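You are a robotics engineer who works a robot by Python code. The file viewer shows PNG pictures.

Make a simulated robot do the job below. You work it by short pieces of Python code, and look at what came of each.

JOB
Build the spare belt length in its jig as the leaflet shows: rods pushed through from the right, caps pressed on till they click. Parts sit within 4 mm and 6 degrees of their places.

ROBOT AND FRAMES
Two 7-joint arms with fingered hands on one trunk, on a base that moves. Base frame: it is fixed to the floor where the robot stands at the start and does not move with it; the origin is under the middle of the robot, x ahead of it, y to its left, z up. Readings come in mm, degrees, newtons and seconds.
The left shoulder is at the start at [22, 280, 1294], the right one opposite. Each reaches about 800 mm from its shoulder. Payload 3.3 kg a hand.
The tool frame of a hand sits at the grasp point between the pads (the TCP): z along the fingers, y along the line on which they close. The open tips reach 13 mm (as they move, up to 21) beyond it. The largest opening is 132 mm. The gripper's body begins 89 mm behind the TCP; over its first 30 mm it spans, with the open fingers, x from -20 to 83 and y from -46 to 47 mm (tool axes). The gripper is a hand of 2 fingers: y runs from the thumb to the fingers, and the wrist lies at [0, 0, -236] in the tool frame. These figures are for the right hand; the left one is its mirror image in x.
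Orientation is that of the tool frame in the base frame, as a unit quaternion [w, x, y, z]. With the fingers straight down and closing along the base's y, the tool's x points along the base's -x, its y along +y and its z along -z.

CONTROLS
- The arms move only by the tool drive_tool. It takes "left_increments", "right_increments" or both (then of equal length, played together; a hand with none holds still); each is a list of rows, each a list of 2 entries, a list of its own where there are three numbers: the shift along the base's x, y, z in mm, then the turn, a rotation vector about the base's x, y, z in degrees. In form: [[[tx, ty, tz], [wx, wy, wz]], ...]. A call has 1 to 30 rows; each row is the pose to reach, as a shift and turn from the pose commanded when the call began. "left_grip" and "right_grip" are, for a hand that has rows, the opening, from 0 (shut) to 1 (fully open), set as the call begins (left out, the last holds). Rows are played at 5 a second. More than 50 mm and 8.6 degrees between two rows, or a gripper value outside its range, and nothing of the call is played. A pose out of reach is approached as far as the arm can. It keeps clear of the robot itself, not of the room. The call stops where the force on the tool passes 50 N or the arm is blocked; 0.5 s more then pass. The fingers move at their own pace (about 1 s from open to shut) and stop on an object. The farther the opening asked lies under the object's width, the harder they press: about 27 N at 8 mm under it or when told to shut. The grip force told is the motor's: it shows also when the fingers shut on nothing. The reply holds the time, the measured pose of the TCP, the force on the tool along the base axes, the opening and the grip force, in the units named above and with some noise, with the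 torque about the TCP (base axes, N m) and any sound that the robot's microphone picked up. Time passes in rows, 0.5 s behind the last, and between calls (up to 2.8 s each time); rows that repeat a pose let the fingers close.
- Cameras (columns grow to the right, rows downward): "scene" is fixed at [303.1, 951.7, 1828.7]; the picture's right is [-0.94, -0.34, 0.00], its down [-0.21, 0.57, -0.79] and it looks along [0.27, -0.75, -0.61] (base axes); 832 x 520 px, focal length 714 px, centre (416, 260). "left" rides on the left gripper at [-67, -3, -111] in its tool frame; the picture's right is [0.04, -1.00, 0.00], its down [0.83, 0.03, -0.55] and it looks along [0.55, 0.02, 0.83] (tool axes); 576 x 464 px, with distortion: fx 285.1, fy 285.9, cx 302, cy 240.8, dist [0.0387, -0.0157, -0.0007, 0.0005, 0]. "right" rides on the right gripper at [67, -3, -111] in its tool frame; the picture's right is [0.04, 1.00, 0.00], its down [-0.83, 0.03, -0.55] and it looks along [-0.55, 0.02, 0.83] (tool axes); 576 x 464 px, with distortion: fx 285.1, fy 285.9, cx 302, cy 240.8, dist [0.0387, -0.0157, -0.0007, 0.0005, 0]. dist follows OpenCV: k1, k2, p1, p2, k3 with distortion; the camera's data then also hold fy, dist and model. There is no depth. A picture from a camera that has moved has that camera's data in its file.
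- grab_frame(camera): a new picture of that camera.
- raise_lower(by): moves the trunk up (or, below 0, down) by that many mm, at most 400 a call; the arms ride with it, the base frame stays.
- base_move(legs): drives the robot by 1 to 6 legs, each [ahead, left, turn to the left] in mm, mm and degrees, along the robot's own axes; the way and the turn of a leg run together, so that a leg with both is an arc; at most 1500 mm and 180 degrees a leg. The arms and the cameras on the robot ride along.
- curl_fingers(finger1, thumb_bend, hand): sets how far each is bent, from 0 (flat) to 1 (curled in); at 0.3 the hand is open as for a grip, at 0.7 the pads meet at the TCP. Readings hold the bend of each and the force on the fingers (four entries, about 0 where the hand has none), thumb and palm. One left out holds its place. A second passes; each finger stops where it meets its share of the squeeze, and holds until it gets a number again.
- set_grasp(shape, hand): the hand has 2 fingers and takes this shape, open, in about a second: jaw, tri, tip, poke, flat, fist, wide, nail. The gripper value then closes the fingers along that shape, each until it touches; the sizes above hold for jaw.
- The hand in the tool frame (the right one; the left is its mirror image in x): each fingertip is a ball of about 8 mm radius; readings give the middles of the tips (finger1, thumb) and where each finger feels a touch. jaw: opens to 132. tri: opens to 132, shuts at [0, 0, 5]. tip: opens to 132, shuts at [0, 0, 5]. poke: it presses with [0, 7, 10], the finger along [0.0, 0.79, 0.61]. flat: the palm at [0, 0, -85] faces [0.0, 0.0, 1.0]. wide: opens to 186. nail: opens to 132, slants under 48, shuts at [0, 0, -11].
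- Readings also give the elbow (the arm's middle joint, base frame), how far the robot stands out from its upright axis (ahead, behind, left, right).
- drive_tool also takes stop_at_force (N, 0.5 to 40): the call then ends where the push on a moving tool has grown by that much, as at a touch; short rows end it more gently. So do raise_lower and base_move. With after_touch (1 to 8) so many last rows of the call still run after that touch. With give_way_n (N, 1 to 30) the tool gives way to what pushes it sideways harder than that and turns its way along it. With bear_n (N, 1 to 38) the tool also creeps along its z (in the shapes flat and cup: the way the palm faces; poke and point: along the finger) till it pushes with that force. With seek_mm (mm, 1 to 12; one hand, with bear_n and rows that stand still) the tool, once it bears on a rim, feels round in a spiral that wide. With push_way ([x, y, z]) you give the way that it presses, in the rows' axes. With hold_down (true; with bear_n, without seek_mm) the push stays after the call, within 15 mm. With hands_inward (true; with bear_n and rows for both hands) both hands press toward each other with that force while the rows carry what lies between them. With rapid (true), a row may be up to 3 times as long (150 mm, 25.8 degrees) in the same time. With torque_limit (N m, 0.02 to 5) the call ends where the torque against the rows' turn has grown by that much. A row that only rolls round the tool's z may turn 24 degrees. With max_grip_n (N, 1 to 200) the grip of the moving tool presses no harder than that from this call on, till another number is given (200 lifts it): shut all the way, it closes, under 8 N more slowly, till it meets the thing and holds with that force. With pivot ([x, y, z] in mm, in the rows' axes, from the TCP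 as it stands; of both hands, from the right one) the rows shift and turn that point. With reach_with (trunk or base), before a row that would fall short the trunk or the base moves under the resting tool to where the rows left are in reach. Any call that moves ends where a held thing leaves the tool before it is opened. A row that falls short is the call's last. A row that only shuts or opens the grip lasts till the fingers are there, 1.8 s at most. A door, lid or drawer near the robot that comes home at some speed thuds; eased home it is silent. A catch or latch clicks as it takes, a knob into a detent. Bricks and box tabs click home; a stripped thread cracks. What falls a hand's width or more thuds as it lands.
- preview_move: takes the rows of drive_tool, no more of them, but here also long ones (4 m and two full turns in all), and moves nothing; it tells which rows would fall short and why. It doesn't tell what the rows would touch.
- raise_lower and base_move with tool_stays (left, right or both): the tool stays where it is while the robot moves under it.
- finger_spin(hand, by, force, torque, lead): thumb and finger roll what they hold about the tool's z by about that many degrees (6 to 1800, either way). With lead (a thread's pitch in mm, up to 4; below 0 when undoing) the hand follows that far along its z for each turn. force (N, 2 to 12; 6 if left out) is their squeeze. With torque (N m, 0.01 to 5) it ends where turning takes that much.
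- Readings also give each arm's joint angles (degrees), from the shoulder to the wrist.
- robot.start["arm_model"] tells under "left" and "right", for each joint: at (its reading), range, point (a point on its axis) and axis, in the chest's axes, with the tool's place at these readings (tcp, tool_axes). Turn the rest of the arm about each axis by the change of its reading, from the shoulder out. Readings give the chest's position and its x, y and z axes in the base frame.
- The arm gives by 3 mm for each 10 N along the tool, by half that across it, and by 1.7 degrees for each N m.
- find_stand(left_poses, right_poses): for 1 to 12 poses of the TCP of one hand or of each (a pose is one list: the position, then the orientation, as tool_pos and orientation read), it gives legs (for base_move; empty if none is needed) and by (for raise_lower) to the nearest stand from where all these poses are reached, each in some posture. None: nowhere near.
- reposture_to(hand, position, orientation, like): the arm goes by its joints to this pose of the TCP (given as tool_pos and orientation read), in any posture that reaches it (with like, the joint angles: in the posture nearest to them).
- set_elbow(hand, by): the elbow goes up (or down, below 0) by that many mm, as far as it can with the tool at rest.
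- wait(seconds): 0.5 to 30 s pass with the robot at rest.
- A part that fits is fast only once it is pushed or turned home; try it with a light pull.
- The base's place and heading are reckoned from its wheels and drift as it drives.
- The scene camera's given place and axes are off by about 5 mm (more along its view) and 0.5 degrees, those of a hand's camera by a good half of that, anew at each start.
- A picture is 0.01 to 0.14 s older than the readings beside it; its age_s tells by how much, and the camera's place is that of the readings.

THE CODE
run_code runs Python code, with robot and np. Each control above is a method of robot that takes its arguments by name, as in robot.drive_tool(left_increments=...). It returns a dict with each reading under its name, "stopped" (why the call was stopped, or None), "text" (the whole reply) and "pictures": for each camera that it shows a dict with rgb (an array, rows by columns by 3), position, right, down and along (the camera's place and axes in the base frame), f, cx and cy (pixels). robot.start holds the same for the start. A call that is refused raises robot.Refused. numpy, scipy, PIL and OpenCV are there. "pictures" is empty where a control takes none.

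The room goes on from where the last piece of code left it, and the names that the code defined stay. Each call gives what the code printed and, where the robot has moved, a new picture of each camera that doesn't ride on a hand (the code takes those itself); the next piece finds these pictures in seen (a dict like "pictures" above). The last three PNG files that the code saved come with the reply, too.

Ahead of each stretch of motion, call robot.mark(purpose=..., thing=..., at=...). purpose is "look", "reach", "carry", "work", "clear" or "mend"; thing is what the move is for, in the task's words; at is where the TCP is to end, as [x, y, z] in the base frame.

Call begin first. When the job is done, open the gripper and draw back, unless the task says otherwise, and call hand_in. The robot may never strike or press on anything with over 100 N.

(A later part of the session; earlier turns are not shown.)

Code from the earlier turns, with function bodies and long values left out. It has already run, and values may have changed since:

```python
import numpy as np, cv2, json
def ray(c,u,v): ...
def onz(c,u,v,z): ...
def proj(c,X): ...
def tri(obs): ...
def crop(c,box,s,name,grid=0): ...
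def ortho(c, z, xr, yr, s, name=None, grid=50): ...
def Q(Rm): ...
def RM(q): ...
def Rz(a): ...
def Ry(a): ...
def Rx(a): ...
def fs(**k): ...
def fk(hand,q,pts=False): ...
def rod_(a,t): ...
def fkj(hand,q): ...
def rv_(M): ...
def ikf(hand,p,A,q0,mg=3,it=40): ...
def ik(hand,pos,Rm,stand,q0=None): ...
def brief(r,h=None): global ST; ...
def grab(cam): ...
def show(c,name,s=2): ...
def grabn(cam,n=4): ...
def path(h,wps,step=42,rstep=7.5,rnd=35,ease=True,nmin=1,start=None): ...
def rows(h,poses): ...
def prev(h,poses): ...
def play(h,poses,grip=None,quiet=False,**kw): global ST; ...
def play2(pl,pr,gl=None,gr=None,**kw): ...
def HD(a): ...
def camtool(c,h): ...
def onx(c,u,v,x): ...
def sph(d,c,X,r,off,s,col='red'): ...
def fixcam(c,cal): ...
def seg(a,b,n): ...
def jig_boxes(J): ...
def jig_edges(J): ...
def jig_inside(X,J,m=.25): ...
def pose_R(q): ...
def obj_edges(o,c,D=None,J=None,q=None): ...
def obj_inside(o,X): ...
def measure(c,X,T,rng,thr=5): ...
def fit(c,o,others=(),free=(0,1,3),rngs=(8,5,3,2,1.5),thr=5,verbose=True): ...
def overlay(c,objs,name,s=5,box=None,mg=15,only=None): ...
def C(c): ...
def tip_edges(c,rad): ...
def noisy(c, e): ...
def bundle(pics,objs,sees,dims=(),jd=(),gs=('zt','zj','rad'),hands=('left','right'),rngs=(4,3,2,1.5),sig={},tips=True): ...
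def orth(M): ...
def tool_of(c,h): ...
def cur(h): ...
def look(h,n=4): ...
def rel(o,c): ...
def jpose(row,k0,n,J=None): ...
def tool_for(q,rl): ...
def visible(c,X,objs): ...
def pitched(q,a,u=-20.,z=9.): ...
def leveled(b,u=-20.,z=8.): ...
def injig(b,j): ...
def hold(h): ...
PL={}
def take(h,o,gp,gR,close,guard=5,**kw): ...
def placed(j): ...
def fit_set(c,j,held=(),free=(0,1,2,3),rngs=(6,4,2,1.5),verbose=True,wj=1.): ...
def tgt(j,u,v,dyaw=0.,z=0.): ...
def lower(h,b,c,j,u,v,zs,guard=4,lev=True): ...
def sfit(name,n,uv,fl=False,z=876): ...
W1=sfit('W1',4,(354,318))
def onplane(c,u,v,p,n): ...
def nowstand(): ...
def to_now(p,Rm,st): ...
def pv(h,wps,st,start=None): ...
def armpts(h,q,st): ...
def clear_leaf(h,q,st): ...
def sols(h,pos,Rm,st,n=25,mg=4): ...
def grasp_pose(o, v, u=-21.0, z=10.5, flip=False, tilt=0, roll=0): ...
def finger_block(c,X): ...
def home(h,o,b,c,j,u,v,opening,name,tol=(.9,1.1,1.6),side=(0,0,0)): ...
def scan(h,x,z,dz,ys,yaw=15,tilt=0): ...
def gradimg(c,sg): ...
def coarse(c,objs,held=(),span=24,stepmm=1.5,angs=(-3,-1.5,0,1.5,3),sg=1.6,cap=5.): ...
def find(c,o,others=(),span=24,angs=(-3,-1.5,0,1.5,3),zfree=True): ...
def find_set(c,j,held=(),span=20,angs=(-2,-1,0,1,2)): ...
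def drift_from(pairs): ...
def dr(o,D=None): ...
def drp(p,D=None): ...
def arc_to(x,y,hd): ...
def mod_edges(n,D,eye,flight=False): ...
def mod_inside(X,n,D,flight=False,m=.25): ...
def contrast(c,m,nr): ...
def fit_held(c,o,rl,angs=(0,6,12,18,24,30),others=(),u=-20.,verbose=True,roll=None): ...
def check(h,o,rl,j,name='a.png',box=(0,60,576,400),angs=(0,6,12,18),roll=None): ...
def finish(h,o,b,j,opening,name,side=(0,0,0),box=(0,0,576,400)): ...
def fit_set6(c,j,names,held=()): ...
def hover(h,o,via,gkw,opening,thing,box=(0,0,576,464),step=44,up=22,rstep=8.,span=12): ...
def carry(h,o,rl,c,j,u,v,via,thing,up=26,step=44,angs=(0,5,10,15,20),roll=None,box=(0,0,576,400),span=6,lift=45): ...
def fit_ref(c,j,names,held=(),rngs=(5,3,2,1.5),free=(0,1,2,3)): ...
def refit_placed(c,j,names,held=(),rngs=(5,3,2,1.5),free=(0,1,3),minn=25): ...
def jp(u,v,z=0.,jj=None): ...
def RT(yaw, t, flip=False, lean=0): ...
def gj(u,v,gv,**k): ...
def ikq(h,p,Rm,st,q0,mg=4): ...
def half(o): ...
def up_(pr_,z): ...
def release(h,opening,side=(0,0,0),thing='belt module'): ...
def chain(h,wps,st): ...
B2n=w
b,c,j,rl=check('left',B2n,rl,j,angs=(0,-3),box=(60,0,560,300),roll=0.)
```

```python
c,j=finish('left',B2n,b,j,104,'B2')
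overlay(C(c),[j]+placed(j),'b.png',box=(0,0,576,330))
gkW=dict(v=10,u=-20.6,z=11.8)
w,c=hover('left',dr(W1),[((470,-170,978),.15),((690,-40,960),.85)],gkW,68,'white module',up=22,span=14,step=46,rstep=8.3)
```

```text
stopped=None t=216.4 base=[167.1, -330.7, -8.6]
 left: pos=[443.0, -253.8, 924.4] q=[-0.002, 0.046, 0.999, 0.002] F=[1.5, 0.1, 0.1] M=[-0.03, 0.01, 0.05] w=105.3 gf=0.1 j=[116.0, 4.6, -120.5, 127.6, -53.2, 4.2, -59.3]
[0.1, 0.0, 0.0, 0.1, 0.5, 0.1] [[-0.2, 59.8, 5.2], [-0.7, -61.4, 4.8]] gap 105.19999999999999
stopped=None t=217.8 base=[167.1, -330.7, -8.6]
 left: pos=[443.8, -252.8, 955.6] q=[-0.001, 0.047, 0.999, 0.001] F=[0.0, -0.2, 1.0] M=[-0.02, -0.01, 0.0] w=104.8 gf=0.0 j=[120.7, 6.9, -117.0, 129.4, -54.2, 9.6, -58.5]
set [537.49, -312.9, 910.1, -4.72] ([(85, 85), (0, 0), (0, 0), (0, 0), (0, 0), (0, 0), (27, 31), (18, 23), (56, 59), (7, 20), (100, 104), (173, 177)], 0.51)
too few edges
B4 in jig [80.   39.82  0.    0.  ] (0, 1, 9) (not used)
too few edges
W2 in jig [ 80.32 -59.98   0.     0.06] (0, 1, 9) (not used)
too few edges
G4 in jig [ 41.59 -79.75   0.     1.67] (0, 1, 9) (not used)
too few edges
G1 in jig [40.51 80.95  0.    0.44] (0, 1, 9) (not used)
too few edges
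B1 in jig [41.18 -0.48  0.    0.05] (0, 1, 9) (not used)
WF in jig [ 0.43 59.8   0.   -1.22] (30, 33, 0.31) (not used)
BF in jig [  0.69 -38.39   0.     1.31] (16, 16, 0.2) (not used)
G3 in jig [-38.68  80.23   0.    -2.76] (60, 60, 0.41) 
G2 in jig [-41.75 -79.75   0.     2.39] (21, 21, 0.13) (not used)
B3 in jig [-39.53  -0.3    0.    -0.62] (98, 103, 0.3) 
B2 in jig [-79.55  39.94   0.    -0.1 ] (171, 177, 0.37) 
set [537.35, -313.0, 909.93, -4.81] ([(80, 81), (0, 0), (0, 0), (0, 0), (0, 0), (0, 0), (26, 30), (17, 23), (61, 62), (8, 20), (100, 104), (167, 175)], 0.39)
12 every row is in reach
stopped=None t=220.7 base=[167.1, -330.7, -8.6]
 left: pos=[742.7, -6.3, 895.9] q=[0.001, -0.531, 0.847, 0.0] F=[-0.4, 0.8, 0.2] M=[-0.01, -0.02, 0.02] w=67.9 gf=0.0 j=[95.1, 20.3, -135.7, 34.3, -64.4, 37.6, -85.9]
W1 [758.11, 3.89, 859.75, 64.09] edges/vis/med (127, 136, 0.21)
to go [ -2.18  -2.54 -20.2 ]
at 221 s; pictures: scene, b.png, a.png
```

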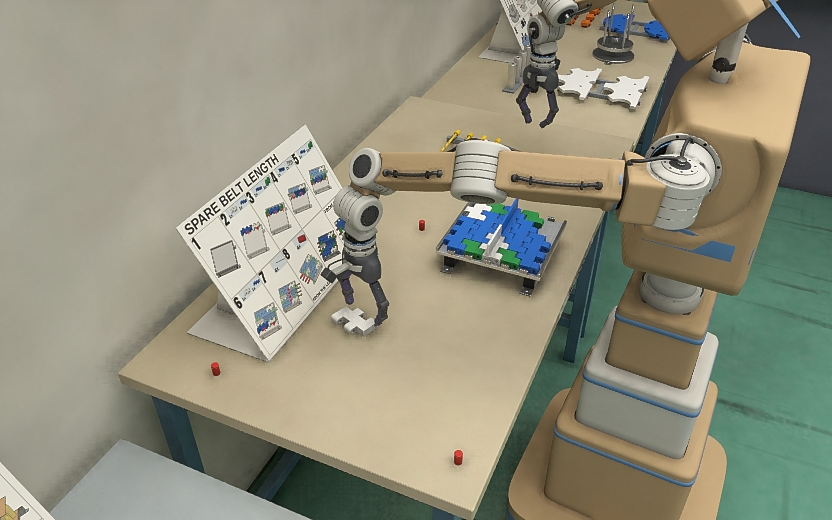

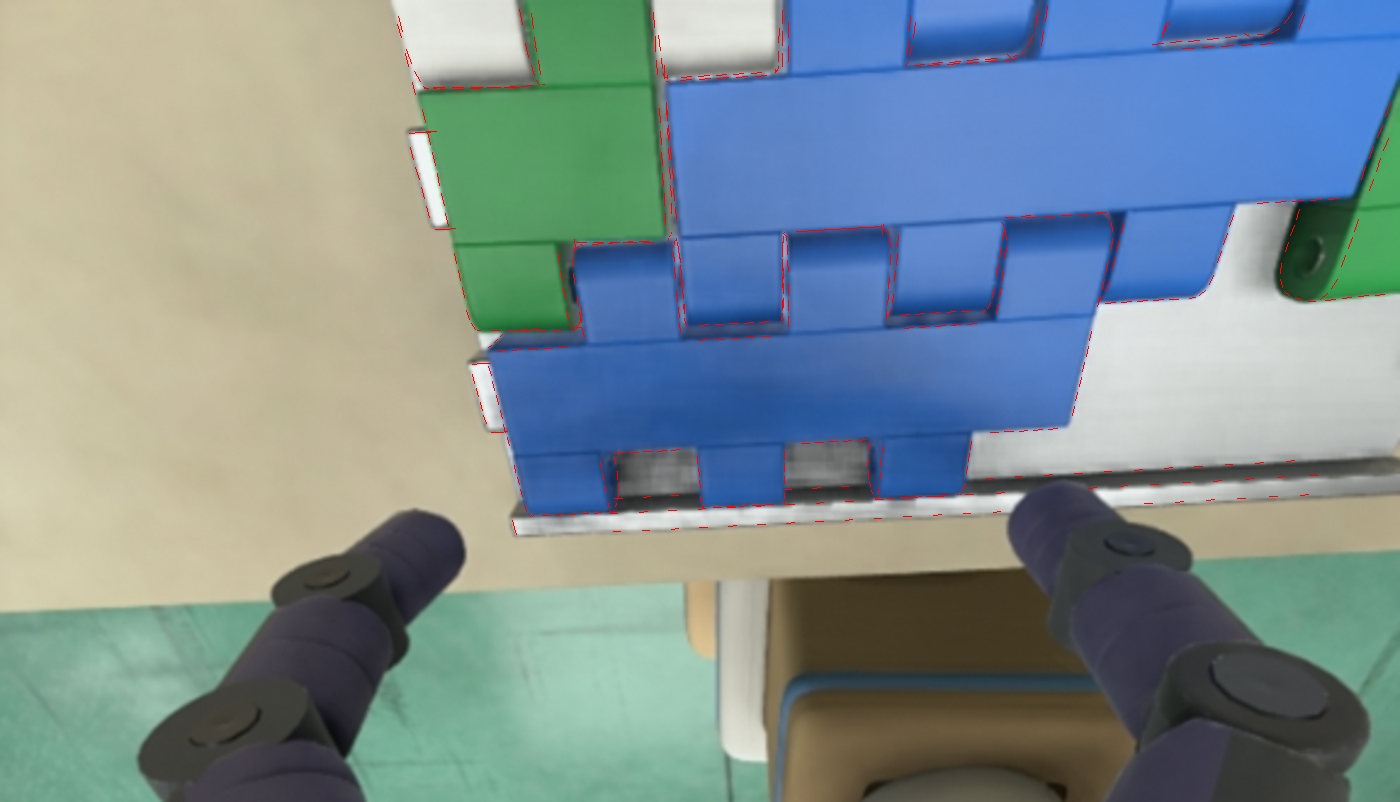

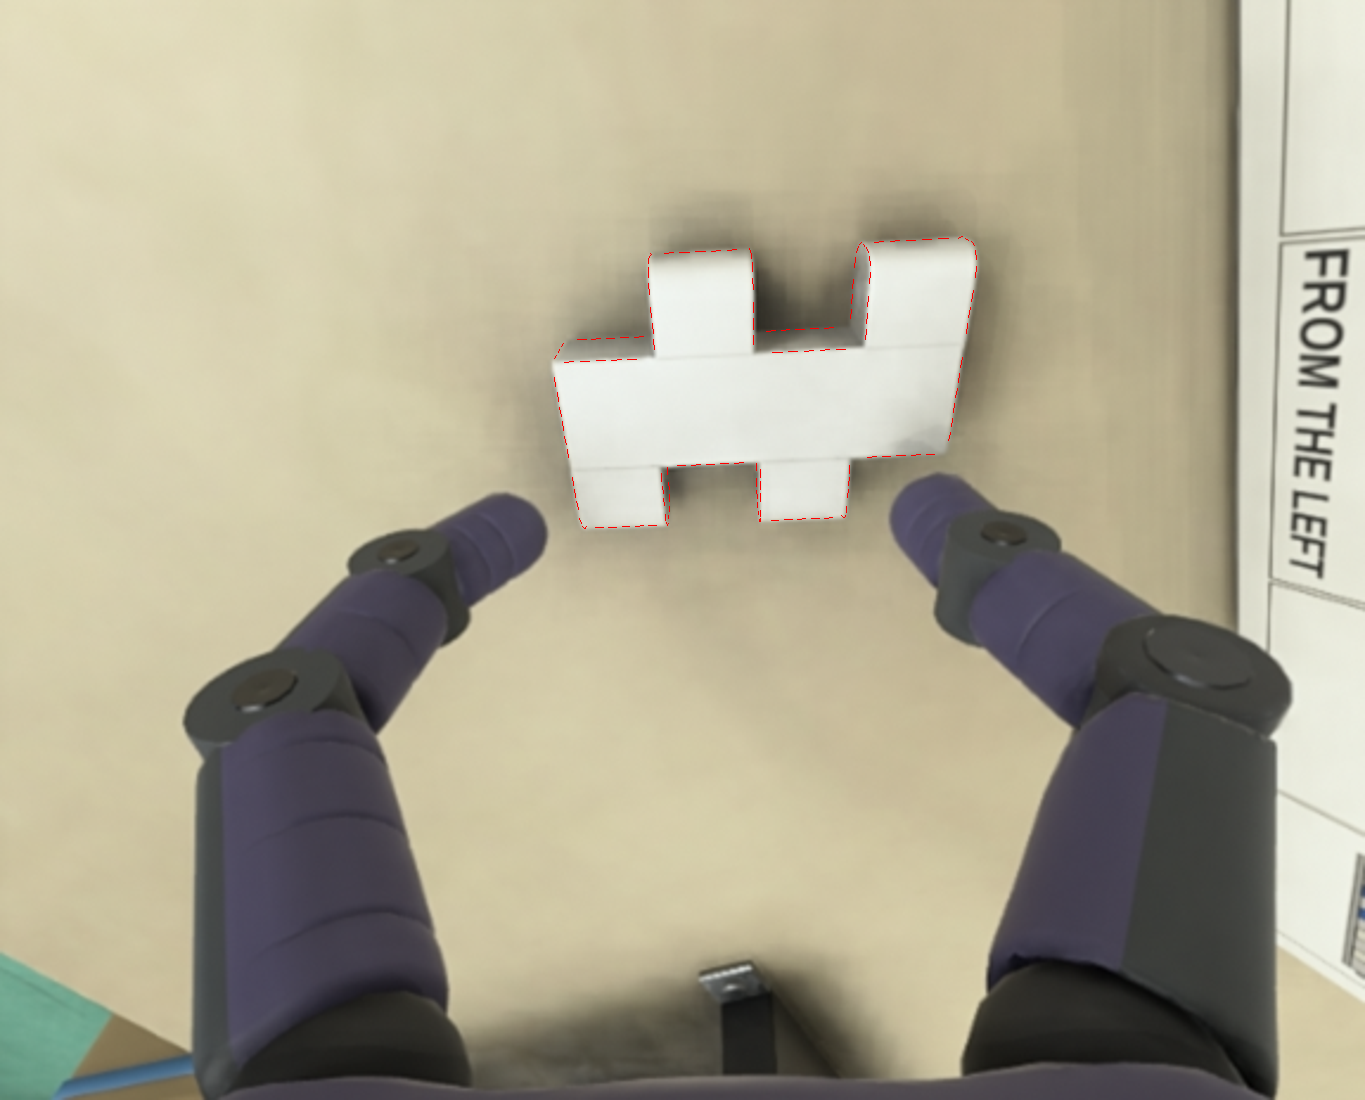

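```python
PL['G2']['uv']=np.array([-41.6,-80.0,2.3])
W1n=w;gp,gR=grasp_pose(w,**gkW)
b,c,rl=take('left',w,gp,gR,46)
b=fit_held(c,W1n,rl,angs=(0,3),roll=0.);rl=rel(b,c);print(rl[0])
res=carry('left',W1n,rl,c,j,-79.8,-60.5,[((640,-50,955),.2),((452,-200,980),.9)],'white module',up=29,lift=45,angs=(0,5,10,15),step=46,roll=0.)
if res: b,c,j,rl=res;refit_placed(C(c),j,['G2','B3','B2'],held=[b])
```

```text
stopped=None t=222.8 base=[167.1, -330.7, -8.6]
 left: pos=[737.2, -11.6, 876.7] q=[0.001, -0.531, 0.847, 0.0] F=[-0.3, 0.9, 0.3] M=[-0.01, -0.02, 0.02] w=67.9 gf=0.1 j=[92.9, 20.8, -133.6, 35.5, -63.0, 34.7, -84.6]
stopped=None t=223.7 base=[167.1, -330.7, -8.6]
 left: pos=[737.3, -11.4, 876.9] q=[0.001, -0.531, 0.847, 0.0] F=[-0.5, 0.0, -0.2] M=[0.01, -0.01, 0.0] w=53.9 gf=27.1 j=[93.0, 20.8, -133.6, 35.5, -63.1, 34.7, -84.6]
[6.5, 0.0, 0.0, 0.0, 6.6, 0.0] [[-0.4, 35.2, 4.1], [0.2, -35.7, 5.2]]
W1 [756.33, 4.48, 858.8, 63.45] edges/vis/med (125, 136, 0.25)
in hand [-23.25 -10.38  17.92]
held [756.3, 4.36, 858.82, 63.45, 0.0, 0.79] (125, 136, 0.24)
[-23.13 -10.41  17.89]
15 every row is in reach
stopped=None t=227.9 base=[167.1, -330.7, -8.6]
 left: pos=[431.0, -355.6, 958.5] q=[-0.001, 0.037, 0.999, 0.001] F=[-0.1, 0.0, -0.4] M=[0.03, 0.02, 0.04] w=52.5 gf=22.8 j=[112.3, -8.6, -104.3, 109.3, -66.5, 14.2, -57.4]
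[22.0, 0.1, 0.1, 0.0, 22.1, 0.0]
held [452.94, -365.56, 936.49, -4.62, 0.0, 7.92] (114, 138, 0.22)
set [538.43, -312.05, 907.35, -4.7] ([(53, 53), (0, 0), (0, 0), (0, 0), (0, 0), (0, 0), (11, 11), (43, 45), (22, 22), (49, 53), (100, 103), (153, 155)], 0.44)
in jig [-79.52 -60.34  31.82   0.08   0.     0.  ] pitch 7.9
G2 in jig [-41.5  -80.38   0.     1.32] (50, 54, 0.35) 
B3 in jig [-39.51  -0.48   0.    -0.47] (100, 102, 0.49) 
B2 in jig [-79.62  40.01   0.    -0.15] (155, 157, 0.4)
at 228 s; pictures: scene, a.png
```

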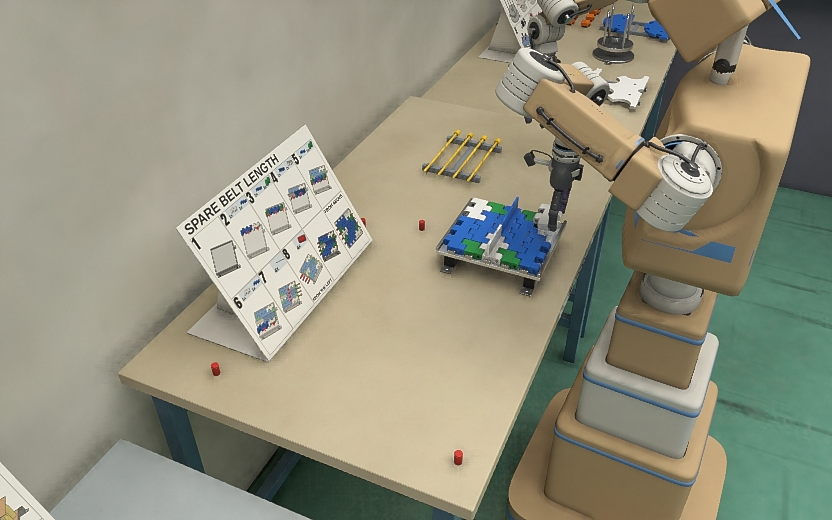

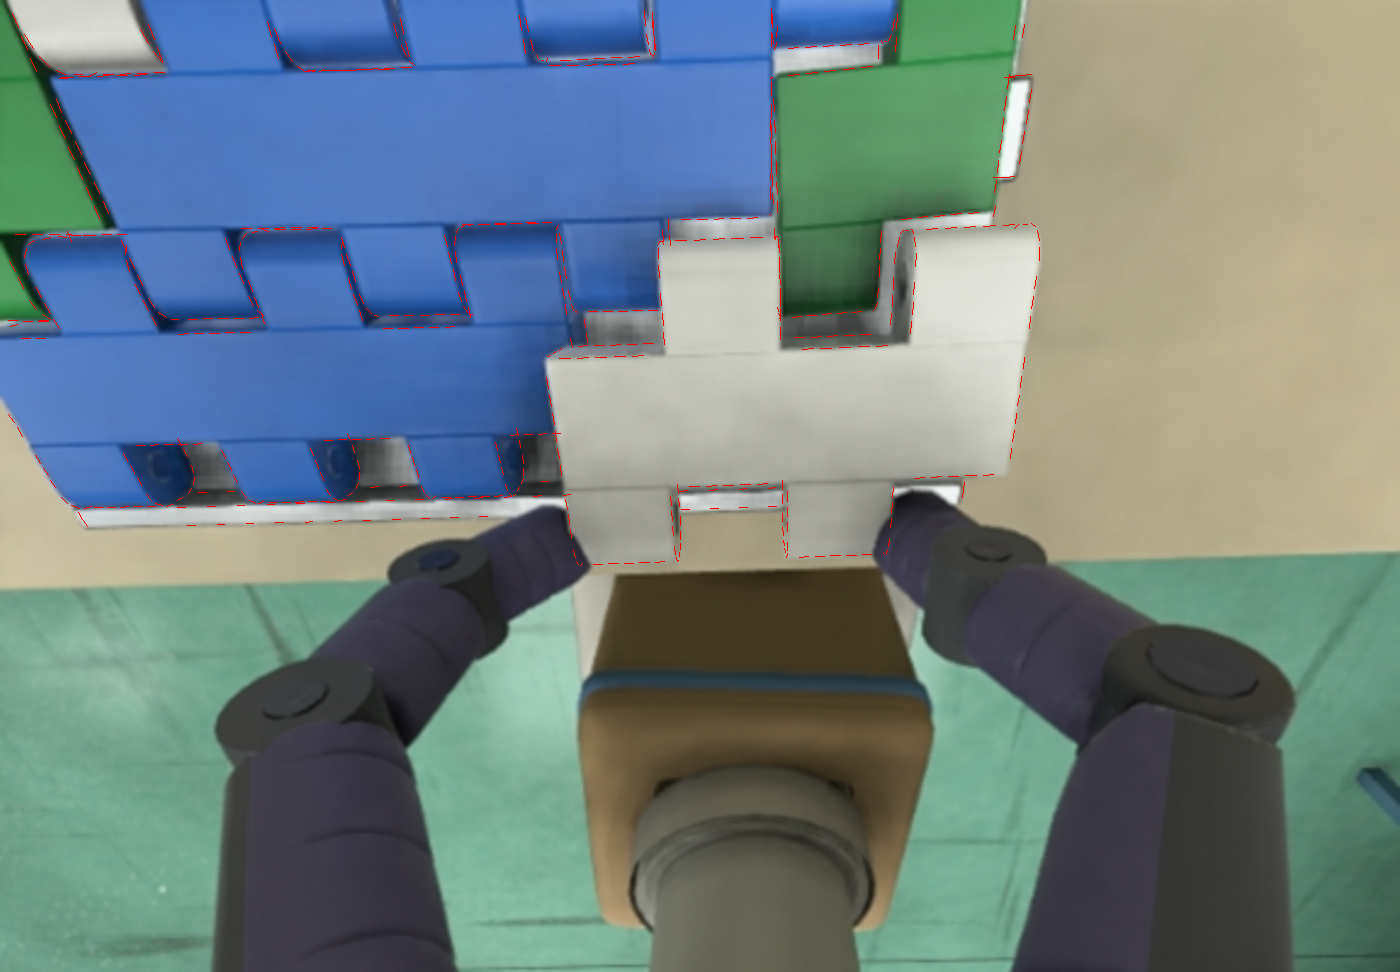

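```python
r=lower('left',b,c,j,-80.6,-60.6,[28,24.5,22.8])
b,c,j,rl=check('left',W1n,rl,j,angs=(0,3),box=(100,0,500,300),roll=0.)
```

```text
step [ -1.08  -0.14 -31.82]
stopped=None t=229.1 base=[167.1, -330.7, -8.6]
 left: pos=[430.6, -355.4, 947.2] q=[0.0, 0.037, 0.999, 0.002] F=[0.0, -0.2, -1.8] M=[-0.01, 0.03, 0.0] w=52.5 gf=22.8 j=[111.0, -9.1, -105.4, 109.3, -66.1, 12.6, -57.2]
held [450.43, -367.29, 926.63, -4.59, 0.0, 8.32] (111, 135, 0.25)
set [537.69, -314.15, 907.67, -4.8] ([(54, 54), (0, 0), (0, 0), (0, 0), (0, 0), (0, 0), (8, 8), (37, 39), (7, 7), (56, 58), (97, 97), (134, 136)], 0.43)
in jig [-81.13 -60.26  21.77   0.21   0.     0.  ] pitch 8.3
at 229 s; pictures: scene, a.png
```

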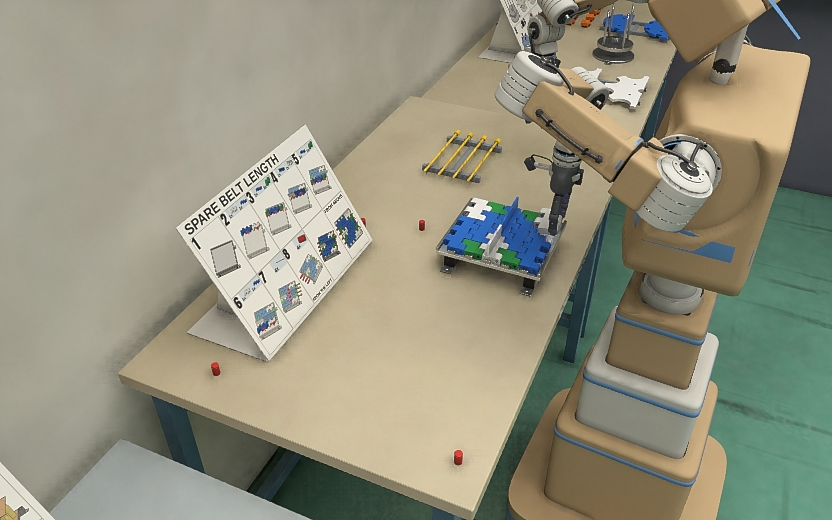

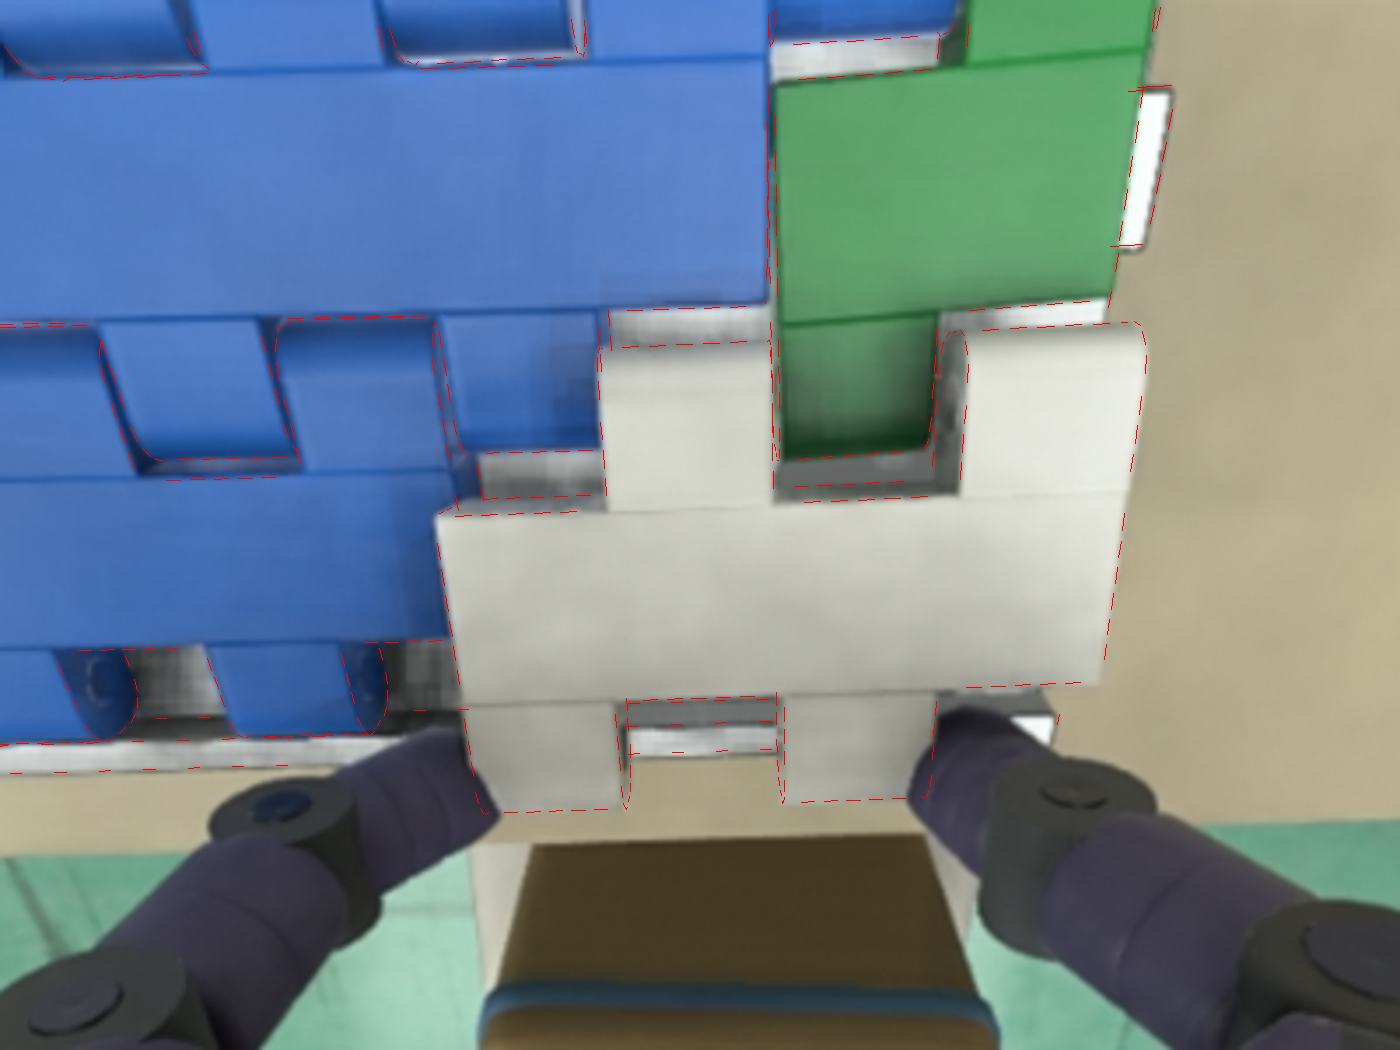

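```python
r=lower('left',b,c,j,-81.0,-60.5,[20,18,15.5,13.2],guard=3)
b,c,j,rl=check('left',W1n,rl,j,angs=(0,-3,-6),box=(100,0,500,300),roll=0.);refit_placed(C(c),j,['G2','B3','B2'],held=[b])
```

```text
step [  0.16  -0.18 -21.77]
stopped=None t=230.2 base=[167.1, -330.7, -8.6]
 left: pos=[430.3, -354.8, 937.9] q=[-0.001, 0.037, 0.999, 0.002] F=[-0.1, 0.8, -0.1] M=[0.02, 0.04, -0.01] w=52.5 gf=22.9 j=[109.7, -9.4, -106.6, 108.9, -65.6, 11.2, -57.6]
held [450.7, -367.13, 916.15, -4.6, 0.0, 8.29] (111, 138, 0.23)
set [537.76, -314.18, 907.25, -4.78] ([(46, 49), (0, 0), (0, 0), (0, 0), (0, 0), (0, 0), (6, 6), (37, 37), (0, 0), (52, 57), (90, 91), (120, 121)], 0.41)
in jig [-80.99 -60.02  11.7    0.18   0.     0.  ] pitch 8.3
G2 in jig [-41.46 -80.39   0.     1.15] (56, 57, 0.46) 
B3 in jig [-39.56  -0.5    0.    -0.38] (89, 89, 0.26) 
B2 in jig [-79.56  39.98   0.    -0.14] (120, 121, 0.39)
at 230 s; pictures: scene, a.png
```

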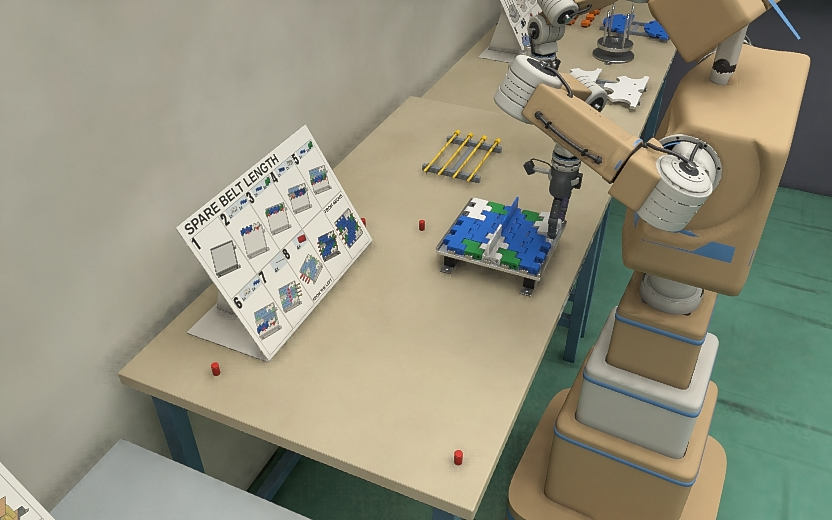

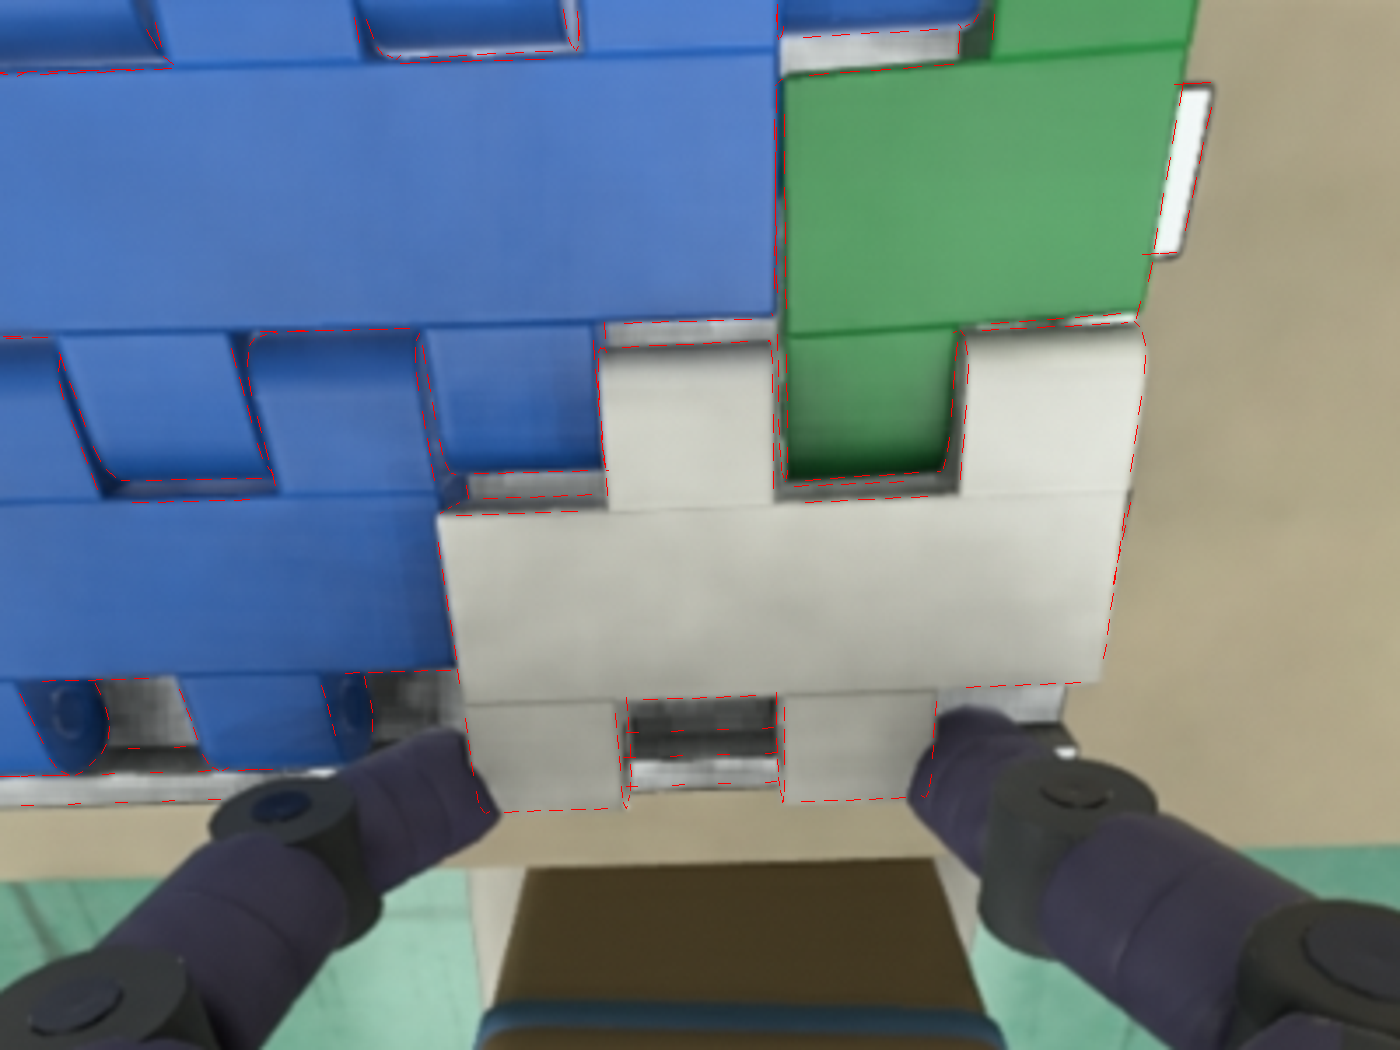

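```python
r=lower('left',b,c,j,-80.1,-60.1,[9.5,7,4.5,2.2,0.8,0.0],guard=4)
b,c,j,rl=check('left',W1n,rl,j,angs=(-8,-5,-2),box=(100,0,500,300),roll=0.);refit_placed(C(c),j,['G2','B3','B2'],held=[b])
```

```text
step [  0.91  -0.09 -11.7 ]
stopped=None t=231.7 base=[167.1, -330.7, -8.6]
 left: pos=[431.4, -354.3, 928.5] q=[-0.001, 0.041, 0.999, 0.002] F=[1.0, 0.1, 0.1] M=[0.01, -0.03, 0.02] w=52.5 gf=23.1 j=[108.3, -9.8, -108.0, 108.0, -65.0, 10.0, -58.8]
held [454.19, -366.17, 909.08, -5.16, 0.0, 2.58] (120, 136, 0.28)
set [538.26, -313.16, 907.85, -5.06] ([(49, 53), (0, 0), (0, 0), (0, 0), (0, 0), (0, 0), (1, 1), (40, 41), (0, 0), (41, 48), (77, 85), (103, 106)], 0.45)
in jig [-78.69 -60.21   2.12  -0.1    0.     0.  ] pitch 2.6
G2 in jig [-40.62 -80.47   0.    -1.  ] (41, 50, 0.27) 
B3 in jig [-39.23  -0.49   0.    -0.  ] (82, 86, 0.3) 
B2 in jig [-79.77  40.06   0.    -0.13] (108, 111, 0.39)
at 232 s; pictures: scene, a.png
```

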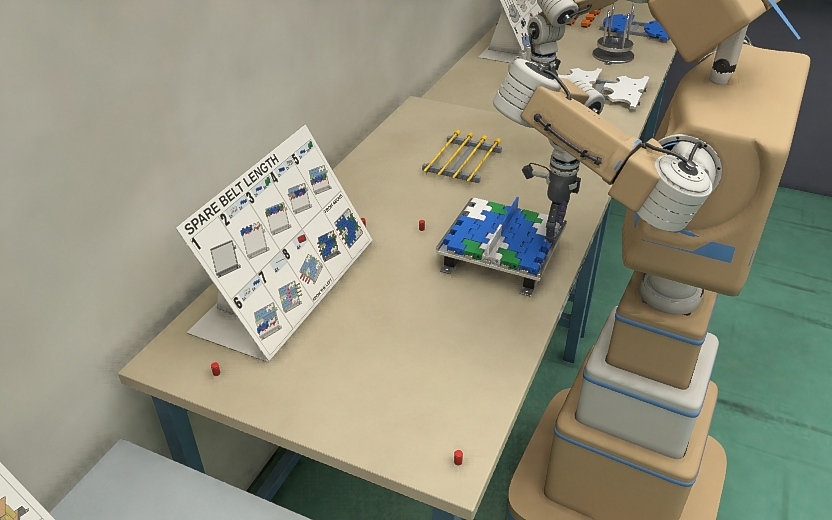

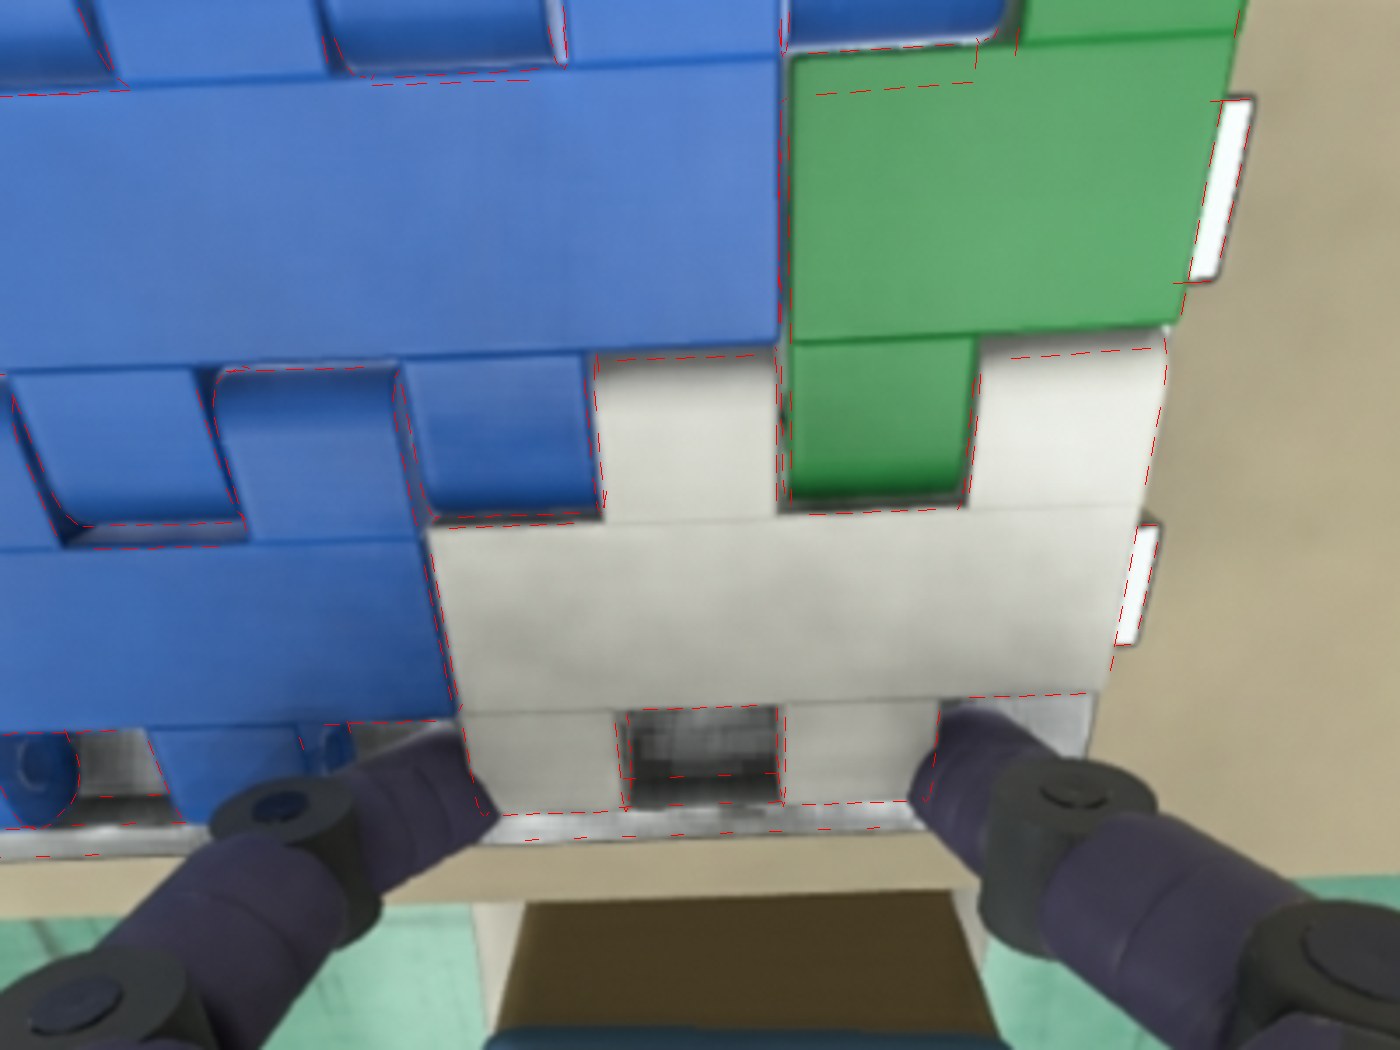

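```python
PL['G2']['uv']=np.array([-39.2,-80.4,0.3])
r=lower('left',b,c,j,-79.6,-60.2,[1.0,0.0,-0.1],guard=4)
b,c,j,rl=check('left',W1n,rl,j,angs=(-2,0),box=(100,0,500,300),roll=0.);refit_placed(C(c),j,['G2','B3','B2'],held=[b])
```

```text
step [-0.92  0.05 -2.12]
stopped=stopped in row 3 (left hand): the force on the tool changed by as much as was asked; the commanded pose now lies on the row's line, as far along as the tool got t=233.0 base=[167.1, -330.7, -8.6]
 left: pos=[431.0, -354.2, 928.8] q=[-0.001, 0.041, 0.999, 0.002] F=[2.4, -0.6, 0.8] M=[0.03, -0.02, -0.03] w=52.5 gf=23.0 j=[108.4, -9.8, -107.9, 108.2, -65.1, 9.9, -58.7]
held [454.02, -366.11, 909.22, -5.16, 0.0, 2.34] (115, 136, 0.3)
set [538.26, -313.13, 907.73, -5.07] ([(41, 49), (0, 0), (0, 0), (0, 0), (0, 0), (0, 0), (1, 1), (35, 37), (0, 0), (53, 55), (83, 87), (110, 113)], 0.38)
in jig [-78.88 -60.23   2.29  -0.09   0.     0.  ] pitch 2.3
G2 in jig [-39.   -80.49   0.    -0.79] (53, 55, 0.49) 
B3 in jig [-39.23  -0.63   0.     0.09] (83, 85, 0.32) 
B2 in jig [-79.86  40.07   0.    -0.18] (110, 113, 0.38)
at 233 s; pictures: scene, a.png
```

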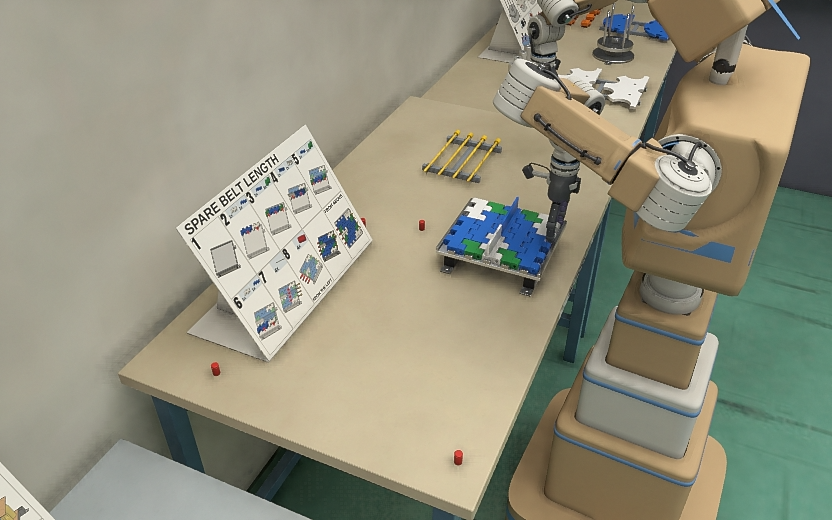

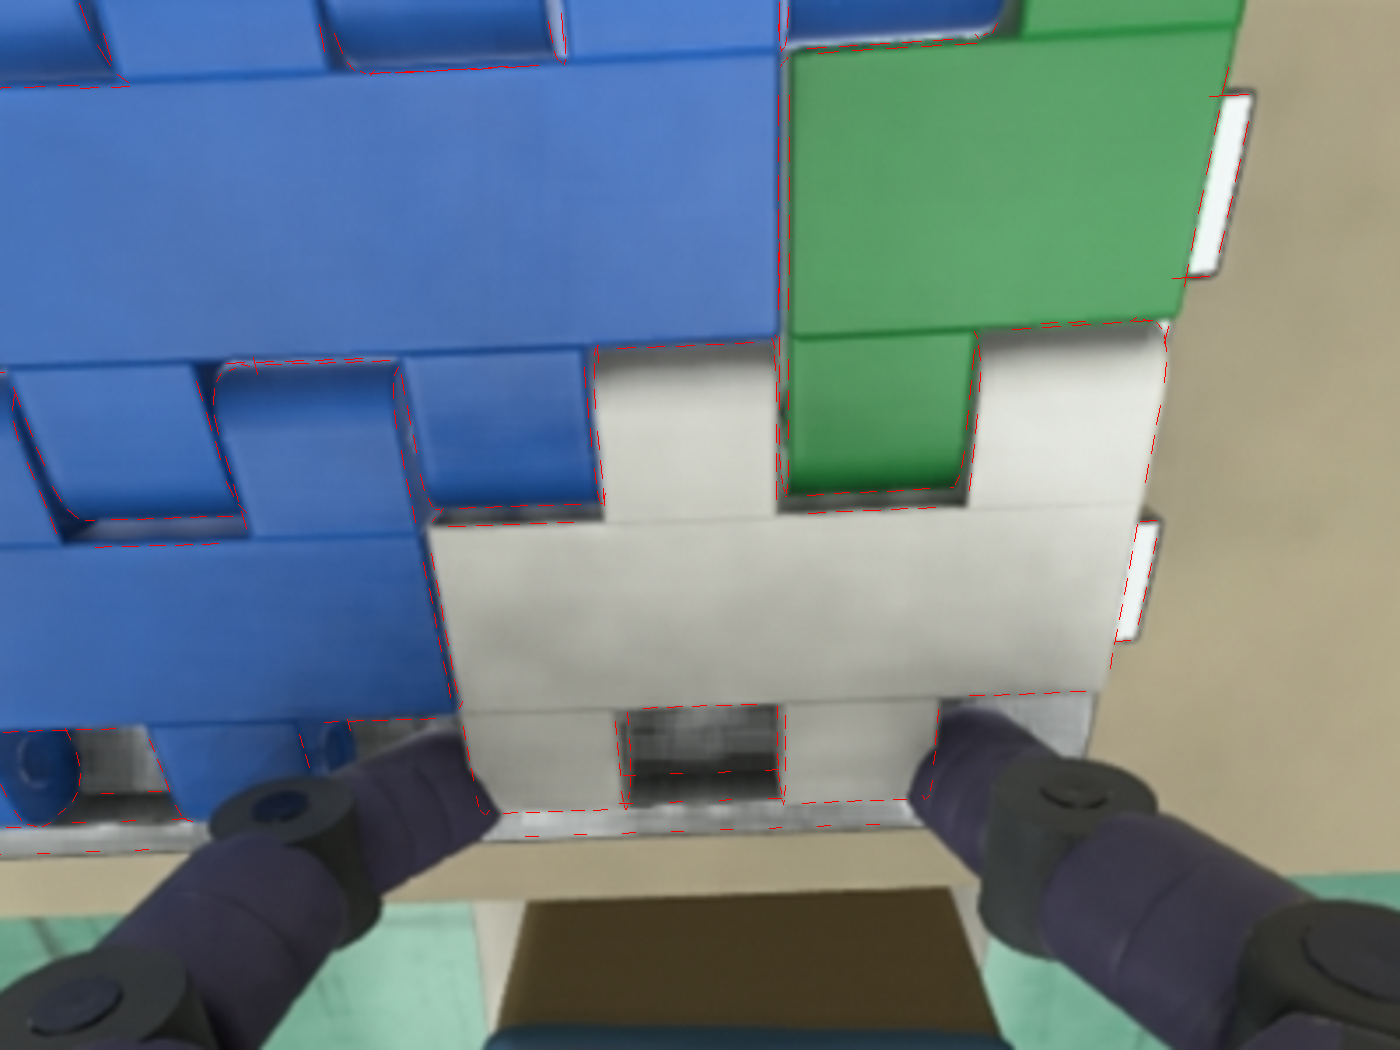

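```python
c,j=finish('left',W1n,b,j,63,'W1');show(c,'b.png',2)
```

```text
stopped=None t=234.3 base=[167.1, -330.7, -8.6]
 left: pos=[431.4, -353.2, 928.0] q=[-0.001, 0.041, 0.999, 0.002] F=[1.2, -0.3, 2.5] M=[0.05, 0.0, -0.05] w=61.1 gf=0.0 j=[108.4, -9.8, -107.9, 108.2, -65.1, 10.0, -58.7]
[2.5, 0.0, 0.0, 0.0, 0.8, 0.0] [[-0.1, 38.6, 5.5], [0.8, -39.2, 4.0]] gap 61.80000000000001
Traceback (most recent call last):
  File "code160", line 1, in <module>
    c,j=finish('left',W1n,b,j,63,'W1');show(c,'b.png',2)
        ~~~~~~^^^^^^^^^^^^^^^^^^^^^^^^
  File "code84", line 18, in finish
    d=injig(leveled(b),j);release(h,opening,side)
                          ~~~~~~~^^^^^^^^^^^^^^^^
  File "code131", line 8, in release
    if ff[0]>.5 and ff[4]>.5: raise RuntimeError('both fingers still touch')
                              ^^^^^^^^^^^^^^^^^^^^^^^^^^^^^^^^^^^^^^^^^^^^^^
RuntimeError: both fingers still touch
at 234 s; pictures: scene
```

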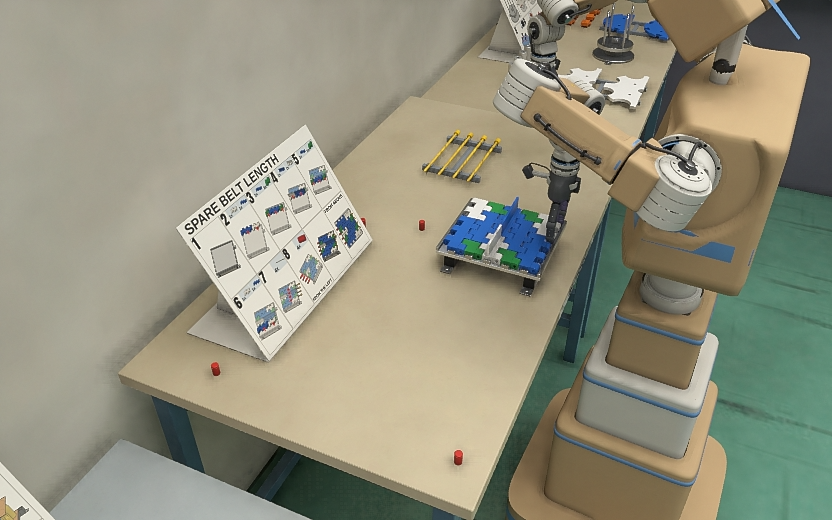

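```python
print(ST.get('left_touch'),ST['left_fingertips'])
c=look('left');b2=fit_held(c,W1n,rl,angs=(-2,0),roll=0.);j=fit_set(C(c),j,[b2]);print(injig(leveled(b2),j),b2['q'][5]);crop(c,(180,130,440,270),5,'a.png')
```

```text
[[6.4, 38.5, 9.2], [5.7, -38.9, 9.5]] [[-0.1, 38.6, 5.5], [0.8, -39.2, 4.0]]
held [453.48, -366.12, 908.88, -4.94, 0.0, 1.52] (126, 136, 0.23)
set [538.16, -312.4, 908.36, -5.09] ([(42, 47), (0, 0), (0, 0), (0, 0), (0, 0), (0, 0), (1, 1), (33, 35), (0, 0), (49, 50), (89, 91), (111, 113)], 0.4)
[-79.36 -61.02   1.05   0.15   0.     0.  ] 1.5192295301695984
at 234 s; pictures: a.png
```

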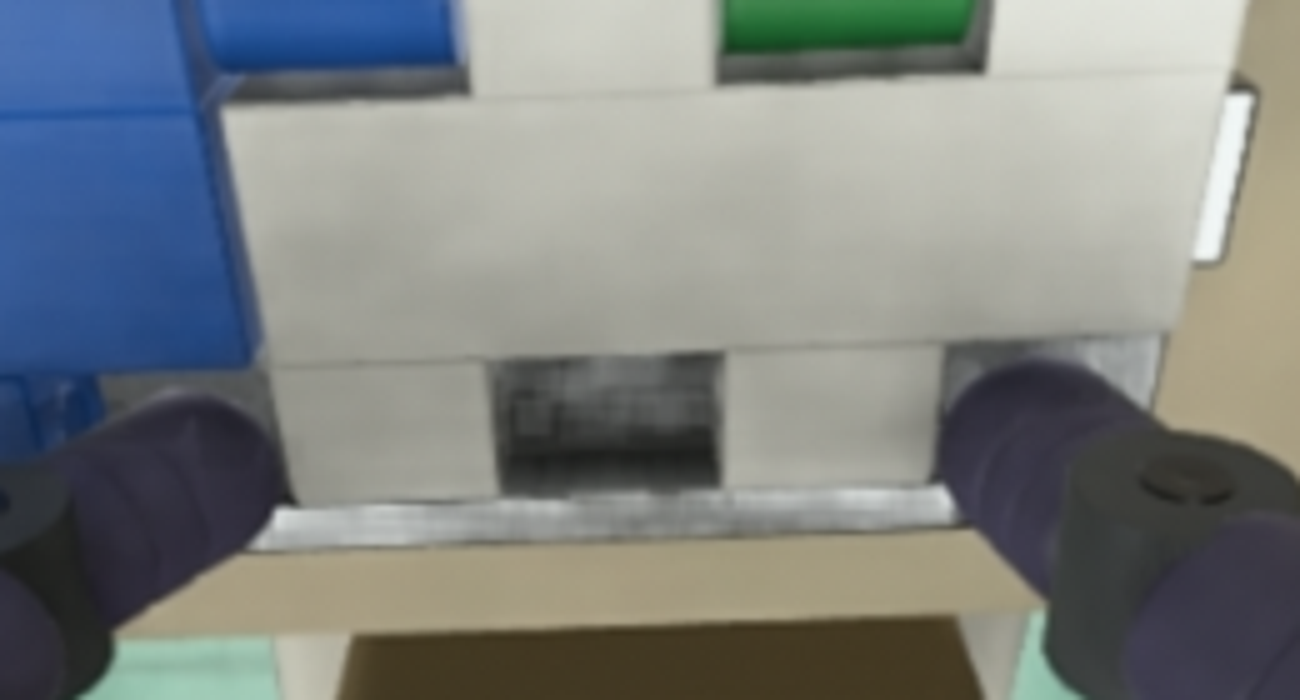

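```python
p0,R0_=cur('left');d=injig(leveled(b2),j)
play('left',[(p0+[0,0,dz],R0_) for dz in (2,4.5,9,17,30,44)])
c=look('left');PL['W1']=dict(name='W1',n=4,fl=False,uv=d[[0,1,3]]);j=fit_set(C(c),j);refit_placed(C(c),j,['W1','B2','B3','G2','G3','BF','WF']);j=fit_set(C(c),j,rngs=(2,1.5));overlay(C(c),[j]+placed(j),'a.png',box=(0,0,576,330));show(c,'b.png',2)
for k,v in PL.items():print(k,v['uv'])
```

```text
stopped=None t=236.0 base=[167.1, -330.7, -8.6]
 left: pos=[431.5, -354.1, 970.1] q=[-0.001, 0.041, 0.999, 0.001] F=[-1.0, -0.9, -0.7] M=[-0.01, 0.03, 0.03] w=62.6 gf=0.0 j=[113.7, -7.7, -102.6, 109.9, -67.5, 15.9, -57.8]
set [537.58, -312.92, 909.19, -5.24] ([(88, 89), (0, 0), (0, 0), (0, 0), (0, 0), (0, 0), (13, 13), (44, 48), (24, 27), (47, 53), (115, 115), (170, 175), (118, 123)], 0.43)
WF in jig [ 0.33 60.05  0.    0.59] (13, 13, 0.15) (not used)
BF in jig [  0.32 -40.03   0.     0.8 ] (40, 44, 0.3) (not used)
G3 in jig [-39.18  79.97   0.    -1.06] (26, 27, 0.2) 
G2 in jig [-38.62 -80.02   0.     0.91] (52, 57, 0.48) 
B3 in jig [-39.28  -0.7    0.     0.08] (114, 114, 0.46) 
B2 in jig [-79.68  40.45   0.    -0.39] (172, 179, 0.32) 
W1 in jig [-79.28 -61.03   0.     0.15] (119, 123, 0.28) 
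set [537.53, -312.88, 909.1, -5.22] ([(85, 85), (0, 0), (0, 0), (0, 0), (0, 0), (0, 0), (13, 13), (44, 48), (26, 27), (45, 51), (114, 115), (173, 179), (118, 123)], 0.35)
B4 [80.   39.82  0.  ]
W2 [ 80.32 -59.98   0.06]
G4 [ 41.59 -79.75   1.67]
G1 [40.51 80.95  0.44]
B1 [41.18 -0.48  0.05]
WF [ 0.73 59.73 -0.43]
BF [  0.48 -40.07   0.47]
G3 [-39.18  79.97  -1.06]
G2 [-38.62 -80.02   0.91]
B3 [-39.28  -0.7    0.08]
B2 [-79.68  40.45  -0.39]
W1 [-79.28 -61.03   0.15]
at 236 s; pictures: scene, a.png, b.png
```

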